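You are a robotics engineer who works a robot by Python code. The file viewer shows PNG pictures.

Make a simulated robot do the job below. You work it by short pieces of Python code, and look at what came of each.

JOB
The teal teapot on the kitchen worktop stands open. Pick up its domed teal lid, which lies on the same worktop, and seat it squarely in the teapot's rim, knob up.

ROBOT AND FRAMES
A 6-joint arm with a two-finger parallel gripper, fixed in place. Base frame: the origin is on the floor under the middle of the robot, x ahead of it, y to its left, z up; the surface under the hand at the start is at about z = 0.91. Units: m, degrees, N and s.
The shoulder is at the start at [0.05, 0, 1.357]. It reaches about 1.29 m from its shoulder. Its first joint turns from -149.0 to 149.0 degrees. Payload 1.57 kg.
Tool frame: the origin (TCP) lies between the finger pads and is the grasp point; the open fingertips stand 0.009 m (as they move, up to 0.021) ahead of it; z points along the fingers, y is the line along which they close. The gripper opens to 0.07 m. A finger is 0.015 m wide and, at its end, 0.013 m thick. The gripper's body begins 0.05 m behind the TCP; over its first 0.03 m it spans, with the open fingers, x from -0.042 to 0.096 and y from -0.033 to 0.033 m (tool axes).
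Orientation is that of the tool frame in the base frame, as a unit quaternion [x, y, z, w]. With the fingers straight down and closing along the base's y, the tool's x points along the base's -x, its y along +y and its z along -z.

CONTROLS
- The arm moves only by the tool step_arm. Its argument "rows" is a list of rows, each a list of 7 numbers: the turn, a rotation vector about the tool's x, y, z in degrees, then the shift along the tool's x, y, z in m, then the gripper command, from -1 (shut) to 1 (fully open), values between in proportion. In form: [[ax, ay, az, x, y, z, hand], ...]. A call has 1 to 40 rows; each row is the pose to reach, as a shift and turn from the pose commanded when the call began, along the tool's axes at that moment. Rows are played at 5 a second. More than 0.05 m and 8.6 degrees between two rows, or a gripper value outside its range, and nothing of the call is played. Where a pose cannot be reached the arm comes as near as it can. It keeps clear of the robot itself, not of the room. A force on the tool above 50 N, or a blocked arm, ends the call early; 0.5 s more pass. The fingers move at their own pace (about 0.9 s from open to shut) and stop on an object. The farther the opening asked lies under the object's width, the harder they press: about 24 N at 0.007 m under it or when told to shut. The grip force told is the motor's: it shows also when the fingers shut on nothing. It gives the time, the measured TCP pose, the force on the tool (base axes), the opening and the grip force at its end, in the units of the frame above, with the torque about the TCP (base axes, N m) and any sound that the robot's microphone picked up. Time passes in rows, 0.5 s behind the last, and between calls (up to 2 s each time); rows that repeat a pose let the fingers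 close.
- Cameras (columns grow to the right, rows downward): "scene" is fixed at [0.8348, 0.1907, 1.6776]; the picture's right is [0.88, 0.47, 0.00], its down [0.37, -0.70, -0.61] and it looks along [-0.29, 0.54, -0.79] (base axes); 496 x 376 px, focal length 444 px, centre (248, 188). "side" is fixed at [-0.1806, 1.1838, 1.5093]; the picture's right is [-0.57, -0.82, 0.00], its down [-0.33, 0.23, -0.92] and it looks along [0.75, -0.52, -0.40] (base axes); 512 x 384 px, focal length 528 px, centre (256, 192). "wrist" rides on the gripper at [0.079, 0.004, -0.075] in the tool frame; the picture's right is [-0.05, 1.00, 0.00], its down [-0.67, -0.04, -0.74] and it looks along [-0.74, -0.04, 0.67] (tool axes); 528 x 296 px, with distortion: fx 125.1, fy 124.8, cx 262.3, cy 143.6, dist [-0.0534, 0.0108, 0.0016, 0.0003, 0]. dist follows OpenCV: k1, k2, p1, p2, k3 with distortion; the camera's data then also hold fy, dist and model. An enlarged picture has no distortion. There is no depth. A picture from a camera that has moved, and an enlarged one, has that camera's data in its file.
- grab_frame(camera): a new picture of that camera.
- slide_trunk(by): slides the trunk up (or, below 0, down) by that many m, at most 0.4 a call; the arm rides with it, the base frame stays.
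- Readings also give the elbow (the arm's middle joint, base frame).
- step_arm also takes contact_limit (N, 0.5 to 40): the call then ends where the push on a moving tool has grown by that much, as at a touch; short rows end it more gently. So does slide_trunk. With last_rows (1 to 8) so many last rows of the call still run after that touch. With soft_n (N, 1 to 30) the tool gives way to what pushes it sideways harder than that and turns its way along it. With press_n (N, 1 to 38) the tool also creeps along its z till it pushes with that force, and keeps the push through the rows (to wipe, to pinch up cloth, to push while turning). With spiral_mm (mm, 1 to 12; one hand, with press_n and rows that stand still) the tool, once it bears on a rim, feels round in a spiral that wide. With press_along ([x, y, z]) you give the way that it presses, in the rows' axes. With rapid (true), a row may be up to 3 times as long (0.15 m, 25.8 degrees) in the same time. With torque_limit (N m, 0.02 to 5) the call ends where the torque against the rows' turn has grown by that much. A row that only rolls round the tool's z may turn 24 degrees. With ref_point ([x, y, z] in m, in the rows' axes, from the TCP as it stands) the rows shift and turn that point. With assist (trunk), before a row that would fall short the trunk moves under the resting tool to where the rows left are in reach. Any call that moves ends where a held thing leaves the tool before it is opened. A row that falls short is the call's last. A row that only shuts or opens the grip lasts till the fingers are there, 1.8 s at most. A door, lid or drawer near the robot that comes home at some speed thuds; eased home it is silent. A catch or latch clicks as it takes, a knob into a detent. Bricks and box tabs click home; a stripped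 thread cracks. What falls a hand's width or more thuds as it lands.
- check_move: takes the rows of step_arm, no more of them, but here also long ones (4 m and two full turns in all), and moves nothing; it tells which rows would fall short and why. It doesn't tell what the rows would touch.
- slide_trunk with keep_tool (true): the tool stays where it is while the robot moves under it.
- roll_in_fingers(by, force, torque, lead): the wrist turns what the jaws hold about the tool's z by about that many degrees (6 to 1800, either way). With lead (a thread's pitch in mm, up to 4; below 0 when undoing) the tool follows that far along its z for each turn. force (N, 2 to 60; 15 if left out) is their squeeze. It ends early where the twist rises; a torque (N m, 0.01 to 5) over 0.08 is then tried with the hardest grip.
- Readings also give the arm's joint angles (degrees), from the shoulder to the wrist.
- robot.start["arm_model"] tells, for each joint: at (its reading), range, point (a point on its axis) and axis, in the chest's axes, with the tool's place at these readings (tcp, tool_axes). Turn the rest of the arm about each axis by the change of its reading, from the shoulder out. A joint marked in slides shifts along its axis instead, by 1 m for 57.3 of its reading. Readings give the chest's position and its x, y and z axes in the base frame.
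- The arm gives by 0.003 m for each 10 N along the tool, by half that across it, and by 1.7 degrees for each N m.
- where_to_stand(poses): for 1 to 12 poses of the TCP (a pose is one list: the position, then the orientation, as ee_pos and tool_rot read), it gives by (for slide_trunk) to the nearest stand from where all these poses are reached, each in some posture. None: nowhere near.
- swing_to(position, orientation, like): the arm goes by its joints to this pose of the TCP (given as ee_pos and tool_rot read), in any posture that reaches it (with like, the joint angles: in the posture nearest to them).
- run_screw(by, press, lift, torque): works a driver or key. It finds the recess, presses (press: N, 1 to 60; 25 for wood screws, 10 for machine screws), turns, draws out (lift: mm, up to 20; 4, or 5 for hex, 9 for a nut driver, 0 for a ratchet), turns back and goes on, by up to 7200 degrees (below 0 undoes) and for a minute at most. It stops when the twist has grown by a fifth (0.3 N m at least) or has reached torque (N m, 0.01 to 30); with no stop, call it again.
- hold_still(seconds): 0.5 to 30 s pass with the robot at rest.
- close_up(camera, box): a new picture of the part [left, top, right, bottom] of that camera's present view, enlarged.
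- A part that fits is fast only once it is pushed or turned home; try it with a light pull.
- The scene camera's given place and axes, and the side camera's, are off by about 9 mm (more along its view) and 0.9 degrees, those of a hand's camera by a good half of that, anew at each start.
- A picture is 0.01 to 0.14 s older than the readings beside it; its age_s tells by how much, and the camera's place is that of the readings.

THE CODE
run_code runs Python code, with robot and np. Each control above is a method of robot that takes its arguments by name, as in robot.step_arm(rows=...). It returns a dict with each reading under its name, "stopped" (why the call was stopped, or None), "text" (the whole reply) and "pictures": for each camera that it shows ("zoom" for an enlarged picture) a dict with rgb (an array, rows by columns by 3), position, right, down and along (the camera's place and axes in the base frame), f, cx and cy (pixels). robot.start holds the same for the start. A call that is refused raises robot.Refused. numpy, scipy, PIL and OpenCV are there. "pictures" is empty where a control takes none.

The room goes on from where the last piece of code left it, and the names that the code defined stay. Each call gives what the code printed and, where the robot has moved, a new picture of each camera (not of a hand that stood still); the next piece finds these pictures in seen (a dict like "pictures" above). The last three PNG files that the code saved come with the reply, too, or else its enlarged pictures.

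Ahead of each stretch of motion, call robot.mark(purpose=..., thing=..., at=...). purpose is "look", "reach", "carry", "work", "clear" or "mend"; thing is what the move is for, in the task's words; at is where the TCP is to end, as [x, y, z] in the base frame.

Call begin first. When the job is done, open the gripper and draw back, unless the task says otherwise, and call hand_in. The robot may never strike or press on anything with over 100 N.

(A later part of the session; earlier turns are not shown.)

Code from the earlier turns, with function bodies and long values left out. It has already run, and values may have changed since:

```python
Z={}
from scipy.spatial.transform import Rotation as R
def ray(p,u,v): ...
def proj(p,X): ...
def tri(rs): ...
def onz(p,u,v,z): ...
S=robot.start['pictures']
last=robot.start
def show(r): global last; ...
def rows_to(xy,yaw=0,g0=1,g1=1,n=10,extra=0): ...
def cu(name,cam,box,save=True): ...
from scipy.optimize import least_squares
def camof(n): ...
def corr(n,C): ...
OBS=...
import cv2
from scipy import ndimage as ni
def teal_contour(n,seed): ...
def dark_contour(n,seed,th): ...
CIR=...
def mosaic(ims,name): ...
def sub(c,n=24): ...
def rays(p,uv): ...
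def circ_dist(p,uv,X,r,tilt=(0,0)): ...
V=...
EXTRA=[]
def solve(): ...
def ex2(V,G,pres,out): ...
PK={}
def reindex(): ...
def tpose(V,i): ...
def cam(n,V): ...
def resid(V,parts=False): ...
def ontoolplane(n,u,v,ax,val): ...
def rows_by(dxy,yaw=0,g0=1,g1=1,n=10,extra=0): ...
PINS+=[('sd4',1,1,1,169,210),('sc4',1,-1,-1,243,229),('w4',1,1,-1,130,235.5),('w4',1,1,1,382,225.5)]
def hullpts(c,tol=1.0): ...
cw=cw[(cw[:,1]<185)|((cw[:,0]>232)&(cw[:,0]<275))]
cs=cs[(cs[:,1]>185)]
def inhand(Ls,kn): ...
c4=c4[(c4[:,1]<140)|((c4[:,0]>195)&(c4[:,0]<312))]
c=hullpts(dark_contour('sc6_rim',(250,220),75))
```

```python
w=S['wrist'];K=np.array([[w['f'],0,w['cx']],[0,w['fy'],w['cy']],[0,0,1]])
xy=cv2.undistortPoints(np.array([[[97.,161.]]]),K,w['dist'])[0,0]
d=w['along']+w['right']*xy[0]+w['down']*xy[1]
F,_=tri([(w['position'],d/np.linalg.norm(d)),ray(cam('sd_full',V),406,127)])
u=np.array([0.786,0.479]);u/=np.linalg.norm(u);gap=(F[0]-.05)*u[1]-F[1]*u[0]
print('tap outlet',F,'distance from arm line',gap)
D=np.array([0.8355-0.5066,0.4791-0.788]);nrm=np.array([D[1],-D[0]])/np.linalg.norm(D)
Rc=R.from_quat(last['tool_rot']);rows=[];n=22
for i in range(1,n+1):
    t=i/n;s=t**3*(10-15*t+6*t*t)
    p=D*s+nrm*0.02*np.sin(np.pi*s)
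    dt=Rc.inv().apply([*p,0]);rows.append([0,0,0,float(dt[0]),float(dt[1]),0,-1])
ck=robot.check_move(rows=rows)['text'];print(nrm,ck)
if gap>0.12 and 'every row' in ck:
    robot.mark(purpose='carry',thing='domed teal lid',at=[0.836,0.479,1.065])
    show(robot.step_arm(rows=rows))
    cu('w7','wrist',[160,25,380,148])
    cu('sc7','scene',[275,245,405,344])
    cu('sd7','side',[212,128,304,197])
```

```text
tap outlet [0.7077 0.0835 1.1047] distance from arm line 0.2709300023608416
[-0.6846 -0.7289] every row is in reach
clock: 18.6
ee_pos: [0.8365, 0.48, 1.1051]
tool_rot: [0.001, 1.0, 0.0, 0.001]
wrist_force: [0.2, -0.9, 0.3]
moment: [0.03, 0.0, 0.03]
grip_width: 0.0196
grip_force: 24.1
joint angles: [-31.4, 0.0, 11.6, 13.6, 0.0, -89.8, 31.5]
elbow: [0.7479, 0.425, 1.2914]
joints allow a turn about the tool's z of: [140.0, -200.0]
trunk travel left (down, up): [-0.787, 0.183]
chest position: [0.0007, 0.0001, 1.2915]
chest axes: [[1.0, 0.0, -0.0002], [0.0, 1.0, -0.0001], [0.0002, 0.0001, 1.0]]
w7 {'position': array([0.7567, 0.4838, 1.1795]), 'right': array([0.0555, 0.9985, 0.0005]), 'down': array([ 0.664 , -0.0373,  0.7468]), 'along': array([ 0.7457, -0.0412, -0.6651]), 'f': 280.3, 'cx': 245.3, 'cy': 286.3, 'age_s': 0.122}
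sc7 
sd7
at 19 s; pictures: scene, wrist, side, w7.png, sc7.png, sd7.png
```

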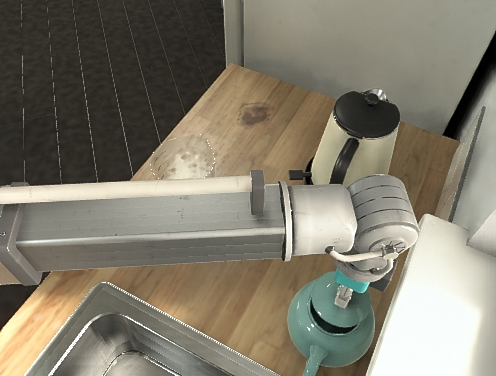

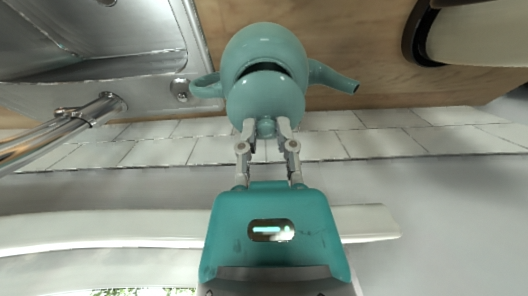

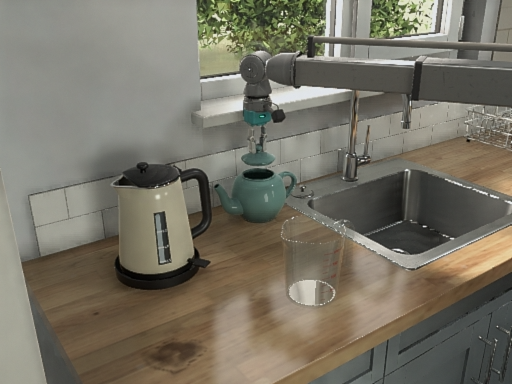

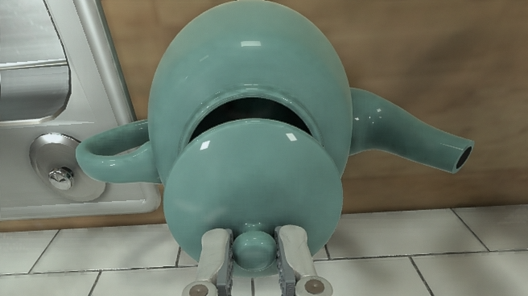

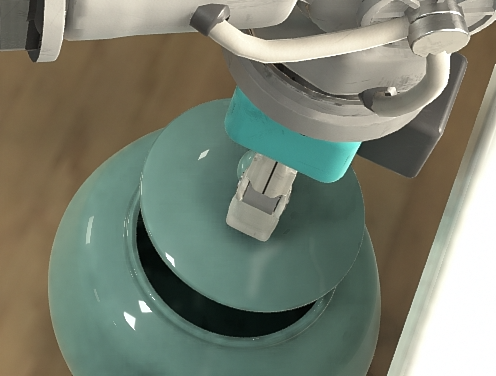

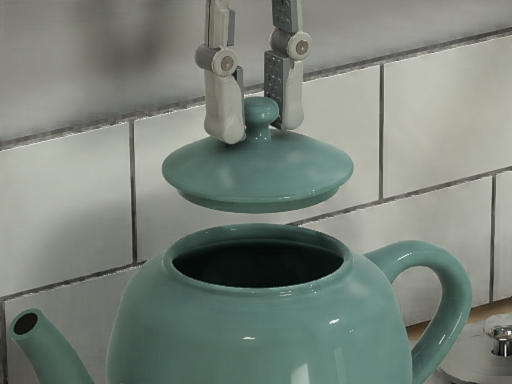

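```python
reindex()
# rim arc in the wrist view and lid edges against the dark opening
cd=dark_contour('w7',(250,108),45)
e7,Rm7=tpose(V,PK['w7'])
lid7=e7+[-.0018,0,-.0431]
def split(n,c):
    dr=np.abs(circ_dist(cam(n,V),c,V['rim'][:3],V['rim'][3])+V['rim'][4]);dl=np.abs(circ_dist(cam(n,V),c,lid7,V['lid'][3])-V['lid'][4])
    return c[(dr<dl-0.002)],c[(dl<dr-0.002)]
rw,lw=split('w7',cd);rs,ls=split('sc7',dark_contour('sc7',(200,315),45))
print(len(rw),len(lw),len(rs),len(ls))
def sil(n,X,r,t,N=120):
    p=cam(n,V);th=np.linspace(0,2*np.pi,N,endpoint=False)
    P=np.stack([r*np.cos(th),r*np.sin(th),0*th],1);T=np.stack([-np.sin(th),np.cos(th),0*th],1)
    d=P+X-p['position'];Nn=np.cross(T,d);Nn/=np.linalg.norm(Nn,axis=1)[:,None];Nn*=np.sign((Nn*P).sum(1))[:,None]
    a=proj(p,X+P+Nn*t);b=proj(p,X+P+Nn*(t+.001));nn=b-a;return a,nn/np.linalg.norm(nn,axis=1)[:,None]
def tealedge(n,X,keep,w=10):
    im=Z[n]['rgb'].astype(float);s=ni.gaussian_filter((im[...,1]-im[...,0])/(im.sum(-1)+1),0.8)
    a,nn=sil(n,X,V['lid'][3],V['lid'][4],240);k=np.arange(-w,w,.25);o=[]
    for p,d in zip(a,nn):
        if not keep(*p): continue
        q=p+k[:,None]*d;v=ni.map_coordinates(s,[q[:,1],q[:,0]],order=3);g=-np.gradient(v);j=g.argmax()
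        if v[:8].mean()-v[-8:].mean()>0.04: o.append(q[j]-0.5*d)
    return np.array(o)
lsd=tealedge('sd7',lid7,lambda u,v:(u<176 or u>340) and 150<v<185)
lsc=tealedge('sc7',lid7,lambda u,v:(u<222 and v<120) or (u>350 and 175<v<215))
lw2=tealedge('w7',lid7,lambda u,v:v>195 and (u<192 or u>318))
L7=[('w7',np.r_[sub(lw,15),sub(lw2,15)]),('sc7',np.r_[sub(ls,15),sub(lsc,15)]),('sd7',lsd)]
CIR['rim']+=[('w7',rw),('sc7',rs)]
OBS['spout'].append(('w7',464,158))
OBS['knob7']=[('w7',254,250.5)]
V['knob7']=lid7+[0,0,.0267];V['lid7']=lid7.copy();V['pin2']=np.array([.0205,-.011])
PINS+=[('sd7',2,1,1,226.5,63),('sd7',2,1,-1,302,47),('w6',2,1,-1,182,236),('w6',2,1,1,327,229),('sd6b',2,1,1,198,59),('sd6b',2,1,-1,321,22),('sc6',2,-1,-1,258,171),('sc6',2,-1,1,307,110),('w7',2,1,1,314,286)]
def ex7(V,G,pres,out):
    x=V['lid']
    for n,c in L7: out['lid7'+n]=(circ_dist(G(n),sub(c,30),V['lid7'],x[3])-x[4])/0.001
    out['ax7']=(V['knob7']-V['lid7']-[0,0,V['knob'][2]-x[2]])/0.0004
EXTRA[:]=[ex2,ex7]
solve()
print('lid - rim',V['lid7']-V['rim'][:3])
ims=[]
for n,c in L7:
    im=Z[n]['rgb'].copy()
    for pts,col in [(sil(n,V['lid7'],V['lid'][3],V['lid'][4],60)[0],(255,255,0)),(sil(n,V['rim'][:3],V['rim'][3],-V['rim'][4],60)[0],(255,0,255)),(c,(255,0,0))]:
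        for u,v in pts.round().astype(int):
            if 0<=v<im.shape[0] and 0<=u<im.shape[1]: im[v,u]=col
    ims.append(im)
mosaic(ims,'ov7.png')
```

```text
111 103 236 161
C [[-0.0054 -0.0035 -0.0042 -0.0259  0.0087  0.0034]
 [-0.0005  0.0075 -0.0063  0.0067 -0.0011  0.0093]
 [-0.0043 -0.0002 -0.0023  0.0081  0.0049  0.0048]] 
knob [0.5594 0.7891 0.9383] [0.0005 0.0004 0.0031]
spout [0.8324 0.6034 1.0172] [0.0006 0.0006 0.0032]
sill [0.8928 0.5946 1.1707] [0.0016 0.002  0.0038]
lid [0.5594 0.789  0.9116 0.0419 0.0012] [0.0005 0.0004 0.0032 0.0006 0.0006]
rim [0.8339 0.4797 1.0173 0.0432 0.0045] [0.0006 0.0006 0.0032 0.0005 0.0003]
a [0.0085] [0.0004]
pin0 [ 0.0458 -0.0238] [0.0003 0.0031]
pin1 [ 0.034  -0.0152] [0.0002 0.0031]
knob2 [0.506  0.7878 0.9381] [0.0005 0.0004 0.0031]
lid2 [0.5061 0.7877] [0.0005 0.0004]
P0 [0.5986 0.4382 1.1696 0.0004 0.0003 0.0006] [0.0004 0.0005 0.0005 0.0012 0.0012 0.0012]
P1 [ 0.5464  0.7966  1.1699 -0.0004  0.0003 -0.0001] [0.0004 0.0004 0.0004 0.0012 0.0012 0.0012]
P2 [0.5457 0.7969 1.0044 0.0006 0.0009 0.    ] [0.0004 0.0003 0.0005 0.0014 0.0015 0.0015]
P3 [ 0.5066  0.7881  1.005   0.0005 -0.0017 -0.0001] [0.0004 0.0003 0.0004 0.0014 0.0017 0.0015]
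P4 [ 0.5067  0.788   0.9542 -0.0003 -0.0003 -0.0002] [0.0004 0.0004 0.0005 0.0015 0.0015 0.0015]
P5 [0.5067 0.7883 0.9542 0.     0.     0.    ] [0.0006 0.0006 0.0006 0.0015 0.0015 0.0015]
P6 [ 0.507   0.7878  1.1046  0.0002 -0.0002  0.0002] [0.0004 0.0004 0.0004 0.0015 0.0015 0.0015]
P7 [ 0.8362  0.4793  1.1048 -0.0003  0.0002  0.0002] [0.0005 0.0005 0.0005 0.0014 0.0014 0.0014]
knob7 [0.8339 0.4793 1.0887] [0.0007 0.0005 0.0032]
lid7 [0.8339 0.4792 1.062 ] [0.0006 0.0005 0.0032]
pin2 [ 0.0201 -0.0117] [0.0002 0.0031]
{'prior': 0.99, 'P0': 0.63, 'P1': 0.68, 'P2': 1.39, 'P3': 0.94, 'P4': 0.54, 'P5': 0.05, 'P6': 0.81, 'P7': 0.37, 'knobsc_lid': 0.26, 'knobsd_lid': 0.27, 'knobw_lid': 0.71, 'knobw1_lid': 0.15, 'spoutsd_pot': 0.35, 'spoutsc_sill': 0.15, 'spoutw1_pot': 0.14, 'spoutw7': 0.21, 'sillsd_sill': 0.51, 'sillsc_sill': 0.33, 'knob2w2_lidb': 0.6, 'knob2sc2_lid': 0.38, 'knob2sd2_lid': 0.95, 'knob2w3_lid': 0.86, 'knob2w4': 0.69, 'knob7w7': 0.14, 'pinw_fing-1': 0.14, 'pinw_fing1': 0.23, 'pinsd_grip1': 0.33, 'pinsd_grip-1': 0.48, 'pinsc_grip-1': 0.23, 'pinw1_fing-1': 0.54, 'pinw1_fing1': 0.51, 'pinsd1_grip1': 0.18, 'pinsd1_grip-1': 0.24, 'pinsc1_grip-1': 0.46, 'pinsc1_grip1': 0.2, 'pinsd2_lid1': 0.51, 'pinsd2_lid-1': 0.36, 'pinsc2_lid-1': 0.76, 'pinw2_lid1': 0.39, 'pinsd31': 0.87, 'pinsd3-1': 1.34, 'pinsc3-1': 0.95, 'pinsd41': 0.94, 'pinsc4-1': 0.63, 'pinw4-1': 0.19, 'pinw41': 0.41, 'pinsd71': 0.06, 'pinsd7-1': 0.22, 'pinw6-1': 0.52, 'pinw61': 0.29, 'pinsd6b1': 0.14, 'pinsd6b-1': 0.18, 'pinsc6-1': 0.33, 'pinsc61': 0.51, 'pinw71': 0.63, 'lidsc_lid': 0.12, 'lidw1_lid': 0.13, 'lidsd_lid': 0.16, 'lidw_lid': 0.21, 'rimsc_rim': 0.25, 'rimsd_pot': 0.36, 'rimw_pot': 0.54, 'rimw1_pot': 0.4, 'rimw7': 0.18, 'rimsc7': 0.2, 't': 0.59, 'ax': 0.25, 'lid2w2_lidb': 0.16, 'lid2sc2_lid': 0.12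, 'lid2sd2_lid': 0.33, 'lid2w3_lid': 0.34, 'ax2': 0.51, 'lid7w7': 0.26, 'lid7sc7': 0.28, 'lid7sd7': 0.38, 'ax7': 0.23}
lid - rim [ 0.     -0.0006  0.0447]
at 19 s; pictures: ov7.png
```

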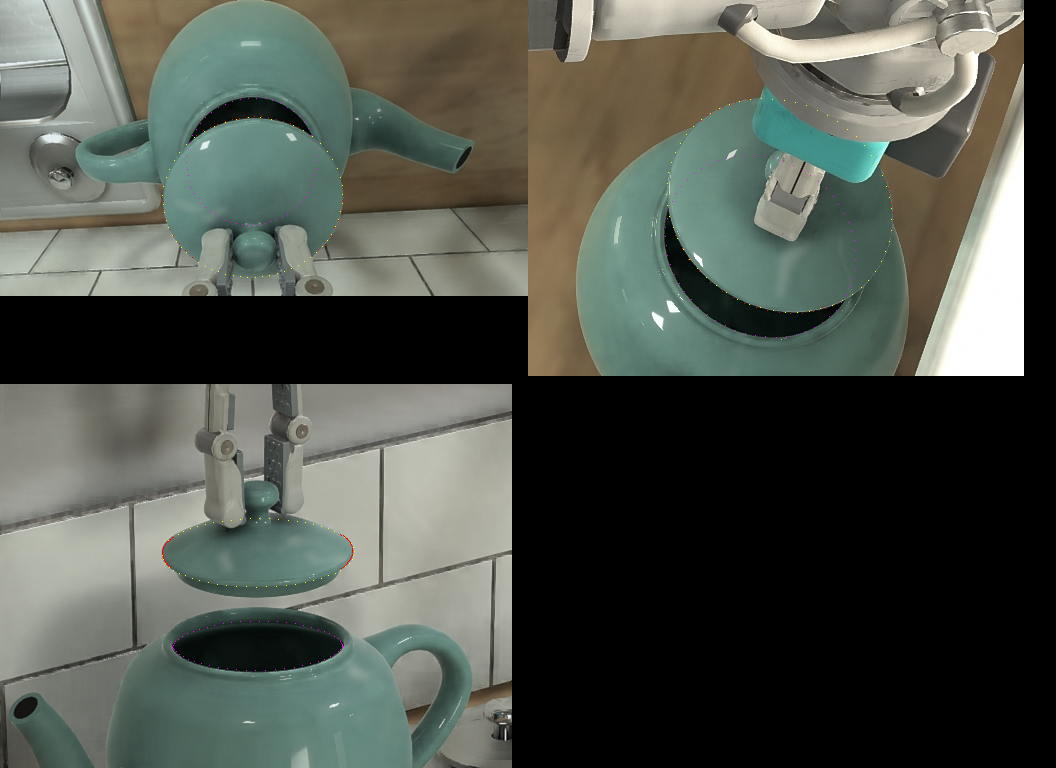

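```python
robot.mark(purpose='carry',thing='domed teal lid',at=[0.836,0.479,1.065])
show(robot.slide_trunk(by=-0.041,contact_limit=3.5))
cu('w8','wrist',[160,35,380,158])
cu('sc8','scene',[280,262,392,347])
cu('sd8','side',[212,138,304,207])
```

```text
clock: 21.8
ee_pos: [0.8368, 0.4797, 1.0649]
tool_rot: [0.001, 1.0, 0.0, 0.002]
wrist_force: [0.3, -0.4, -0.2]
moment: [-0.01, -0.01, -0.02]
grip_width: 0.0196
grip_force: 24.1
joint angles: [-31.4, 0.0, 11.6, 13.6, 0.0, -89.8, 31.5]
elbow: [0.7488, 0.4252, 1.2524]
trunk travel left (down, up): [-0.746, 0.224]
chest position: [-0.0005, -0.0005, 1.2502]
chest axes: [[1.0, 0.0, -0.0001], [0.0, 1.0, -0.0001], [0.0001, 0.0001, 1.0]]
w8 {'position': array([0.7557, 0.4837, 1.1389]), 'right': array([0.0551, 0.9985, 0.002 ]), 'down': array([ 0.6638, -0.0381,  0.7469]), 'along': array([ 0.7459, -0.0398, -0.6649]), 'f': 281.4, 'cx': 245.2, 'cy': 262.6, 'age_s': 0.12}
sc8 
sd8
at 22 s; pictures: scene, wrist, side, w8.png, sc8.png, sd8.png
```

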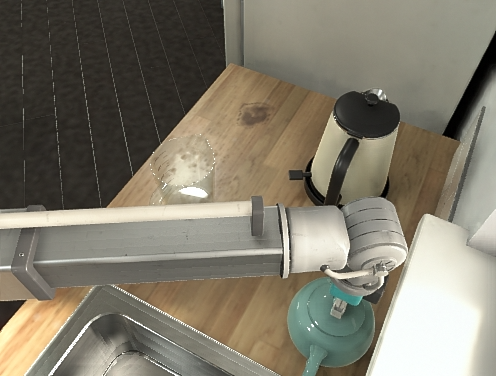

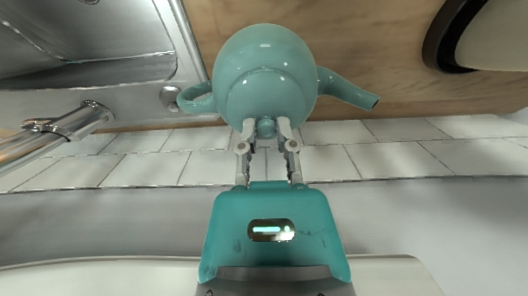

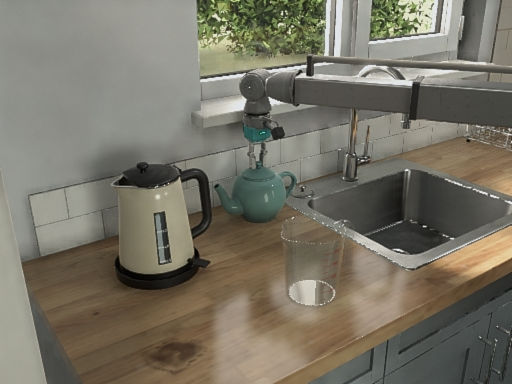

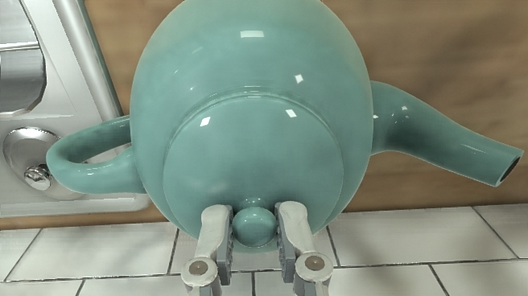

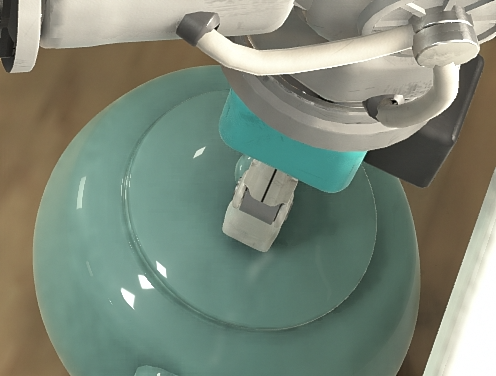

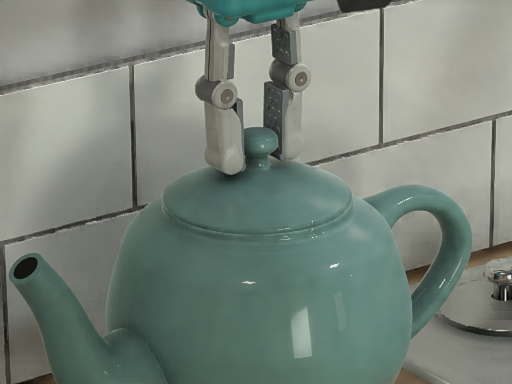

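```python
robot.mark(purpose='carry',thing='domed teal lid',at=[0.836,0.479,1.062])
show(robot.slide_trunk(by=-0.0025,contact_limit=3))
cu('w9','wrist',[160,35,380,158])
cu('sd9','side',[212,138,304,207])
```

```text
clock: 22.6
ee_pos: [0.8353, 0.4791, 1.0647]
tool_rot: [0.001, 1.0, 0.0, 0.001]
wrist_force: [-0.7, -0.2, -1.1]
moment: [0.0, -0.01, 0.02]
grip_width: 0.0196
grip_force: 23.8
joint angles: [-31.4, 0.0, 11.6, 13.6, 0.0, -89.8, 31.5]
elbow: [0.7488, 0.4252, 1.2524]
trunk travel left (down, up): [-0.746, 0.224]
chest position: [-0.0007, -0.0007, 1.2511]
chest axes: [[1.0, 0.0, 0.0001], [0.0, 1.0, 0.0], [-0.0001, 0.0, 1.0]]
stopped: the force on the tool changed by as much as was asked; the commanded pose is now the measured one
w9 {'position': array([0.7563, 0.4831, 1.1399]), 'right': array([0.0549, 0.9985, 0.0028]), 'down': array([ 0.6649, -0.0387,  0.746 ]), 'along': array([ 0.745, -0.039, -0.666]), 'f': 281.4, 'cx': 245.2, 'cy': 262.6, 'age_s': 0.103}
sd9
at 23 s; pictures: scene, wrist, side, w9.png, sd9.png
```

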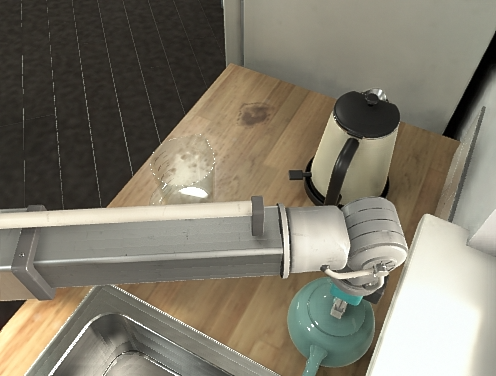

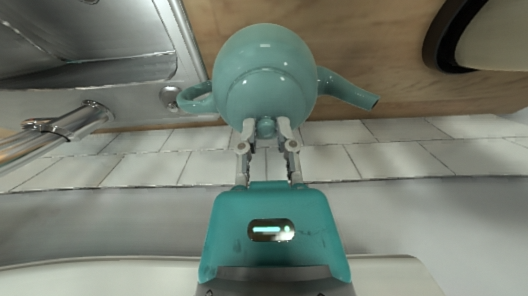

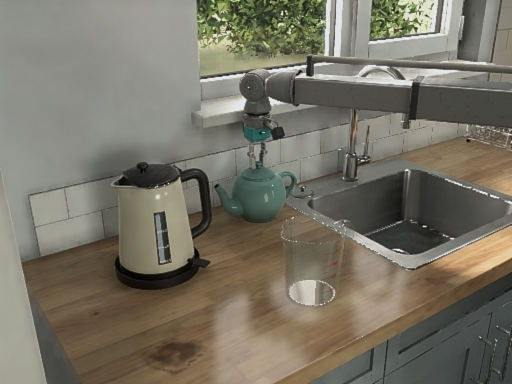

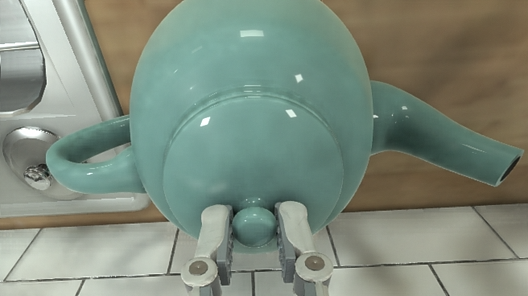

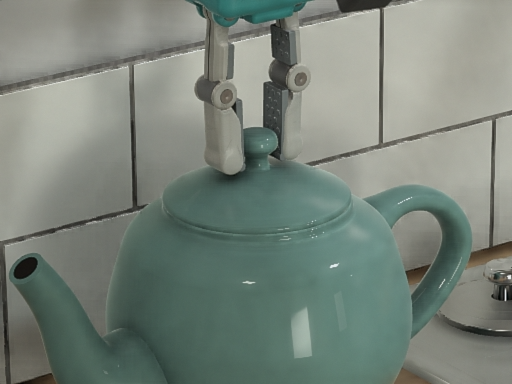

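```python
robot.mark(purpose='clear',thing='domed teal lid',at=[0.836,0.479,1.145])
show(robot.step_arm(rows=[[0,0,0,0,0,0,0.5]]))
if last['grip_width']>0.04:
    show(robot.slide_trunk(by=0.08))
cu('w10','wrist',[170,25,370,137])
cu('sd10','side',[212,138,304,207])
```

```text
clock: 23.6
ee_pos: [0.8354, 0.4792, 1.0646]
tool_rot: [0.001, 1.0, 0.0, 0.001]
wrist_force: [0.3, 0.6, 0.1]
mean force: [0.18, 0.06, 0.01]
moment: [-0.03, -0.02, -0.01]
grip_width: 0.0526
grip_force: 0.2
joint angles: [-31.4, 0.0, 11.6, 13.6, 0.0, -89.8, 31.5]
elbow: [0.7488, 0.4252, 1.2524]
joints allow a turn about the tool's z of: [140.0, -200.0]
trunk travel left (down, up): [-0.746, 0.224]
chest position: [-0.0005, -0.0006, 1.2511]
chest axes: [[1.0, 0.0, -0.0001], [0.0, 1.0, -0.0001], [0.0001, 0.0001, 1.0]]
clock: 25.1
ee_pos: [0.837, 0.4785, 1.1444]
tool_rot: [0.001, 1.0, 0.0, 0.001]
wrist_force: [-0.3, 0.7, 0.0]
moment: [-0.02, -0.01, -0.01]
grip_width: 0.0526
grip_force: 0.1
joint angles: [-31.4, 0.0, 11.6, 13.6, 0.0, -89.8, 31.5]
elbow: [0.7514, 0.4265, 1.3286]
trunk travel left (down, up): [-0.826, 0.144]
chest position: [-0.0001, -0.0007, 1.3306]
chest axes: [[1.0, 0.0, -0.0002], [0.0, 1.0, -0.0001], [0.0002, 0.0001, 1.0]]
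w10 {'position': array([0.7565, 0.4836, 1.2183]), 'right': array([0.0539, 0.9986, 0.0019]), 'down': array([ 0.6644, -0.0373,  0.7465]), 'along': array([ 0.7455, -0.039 , -0.6654]), 'f': 306.6, 'cx': 243.6, 'cy': 312.4, 'age_s': 0.117}
sd10
at 25 s; pictures: scene, wrist, side, w10.png, sd10.png
```

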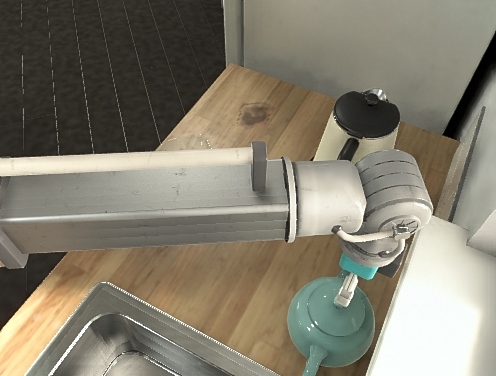

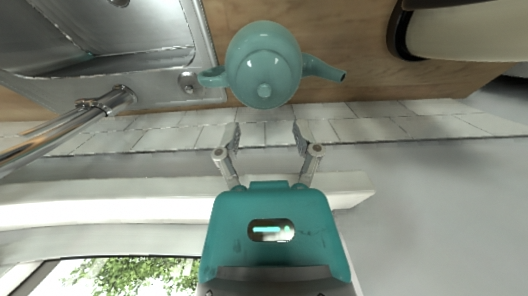

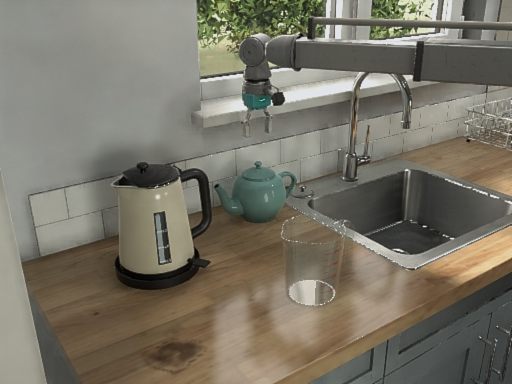

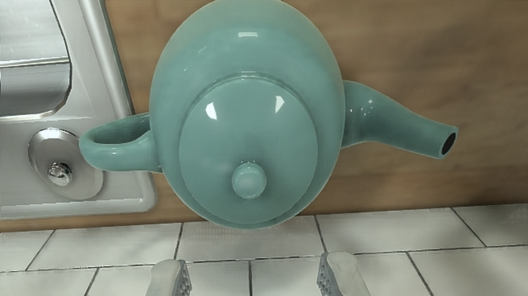

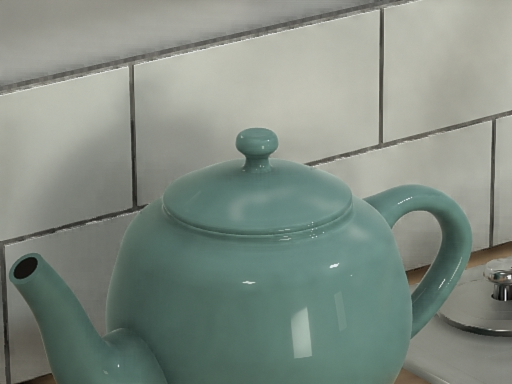

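```python
rows=rows_by([-0.12,-0.073],g0=.5,g1=1,n=7)
robot.mark(purpose='clear',thing='teal teapot',at=[0.716,0.406,1.145])
show(robot.step_arm(rows=rows))
cu('sc11','scene',[272,255,402,376])
cu('sd11','side',[208,155,304,227])
for n in ('sc11','sd11'):
    print(n,'knob expected if centred and level',proj(cam(n,V),V['rim'][:3]+[0,0,0.0037+0.0267]))
```

```text
clock: 27.0
ee_pos: [0.7165, 0.4066, 1.1439]
tool_rot: [0.001, 1.0, 0.001, 0.003]
wrist_force: [-0.2, 0.7, -0.4]
moment: [-0.02, 0.03, 0.0]
grip_width: 0.0688
grip_force: 0.0
joint angles: [-31.4, 0.0, 7.6, 9.5, 0.0, -89.6, 31.5]
elbow: [0.63, 0.3543, 1.332]
joints allow a turn about the tool's z of: [140.0, -200.0]
trunk travel left (down, up): [-0.826, 0.144]
chest position: [-0.0002, -0.0007, 1.3306]
chest axes: [[1.0, 0.0, -0.0001], [0.0, 1.0, -0.0001], [0.0001, 0.0001, 1.0]]
sc11 
sd11 
sc11 knob expected if centred and level [254.4258 143.9207]
sd11 knob expected if centred and level [267.3737  45.4411]
at 27 s; pictures: scene, wrist, side, sc11.png, sd11.png
```

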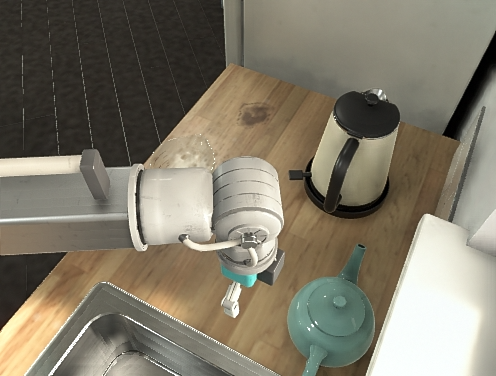

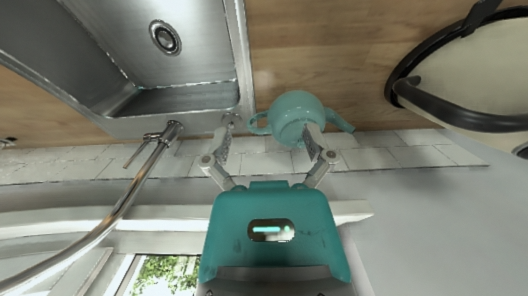

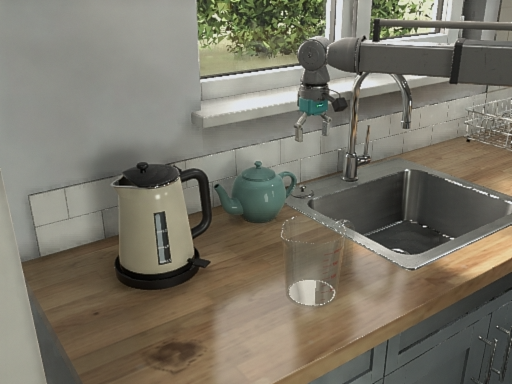

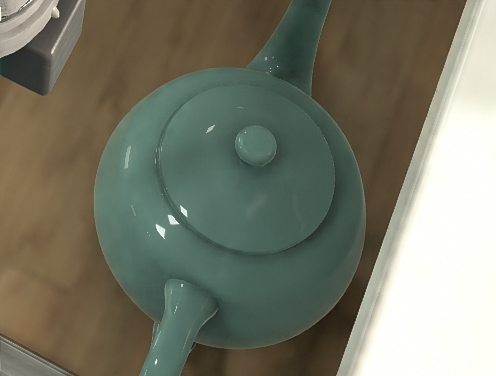

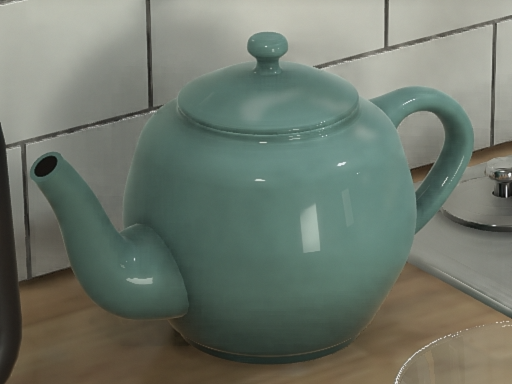

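Request:
hand_in()

```text
Handed in.
```

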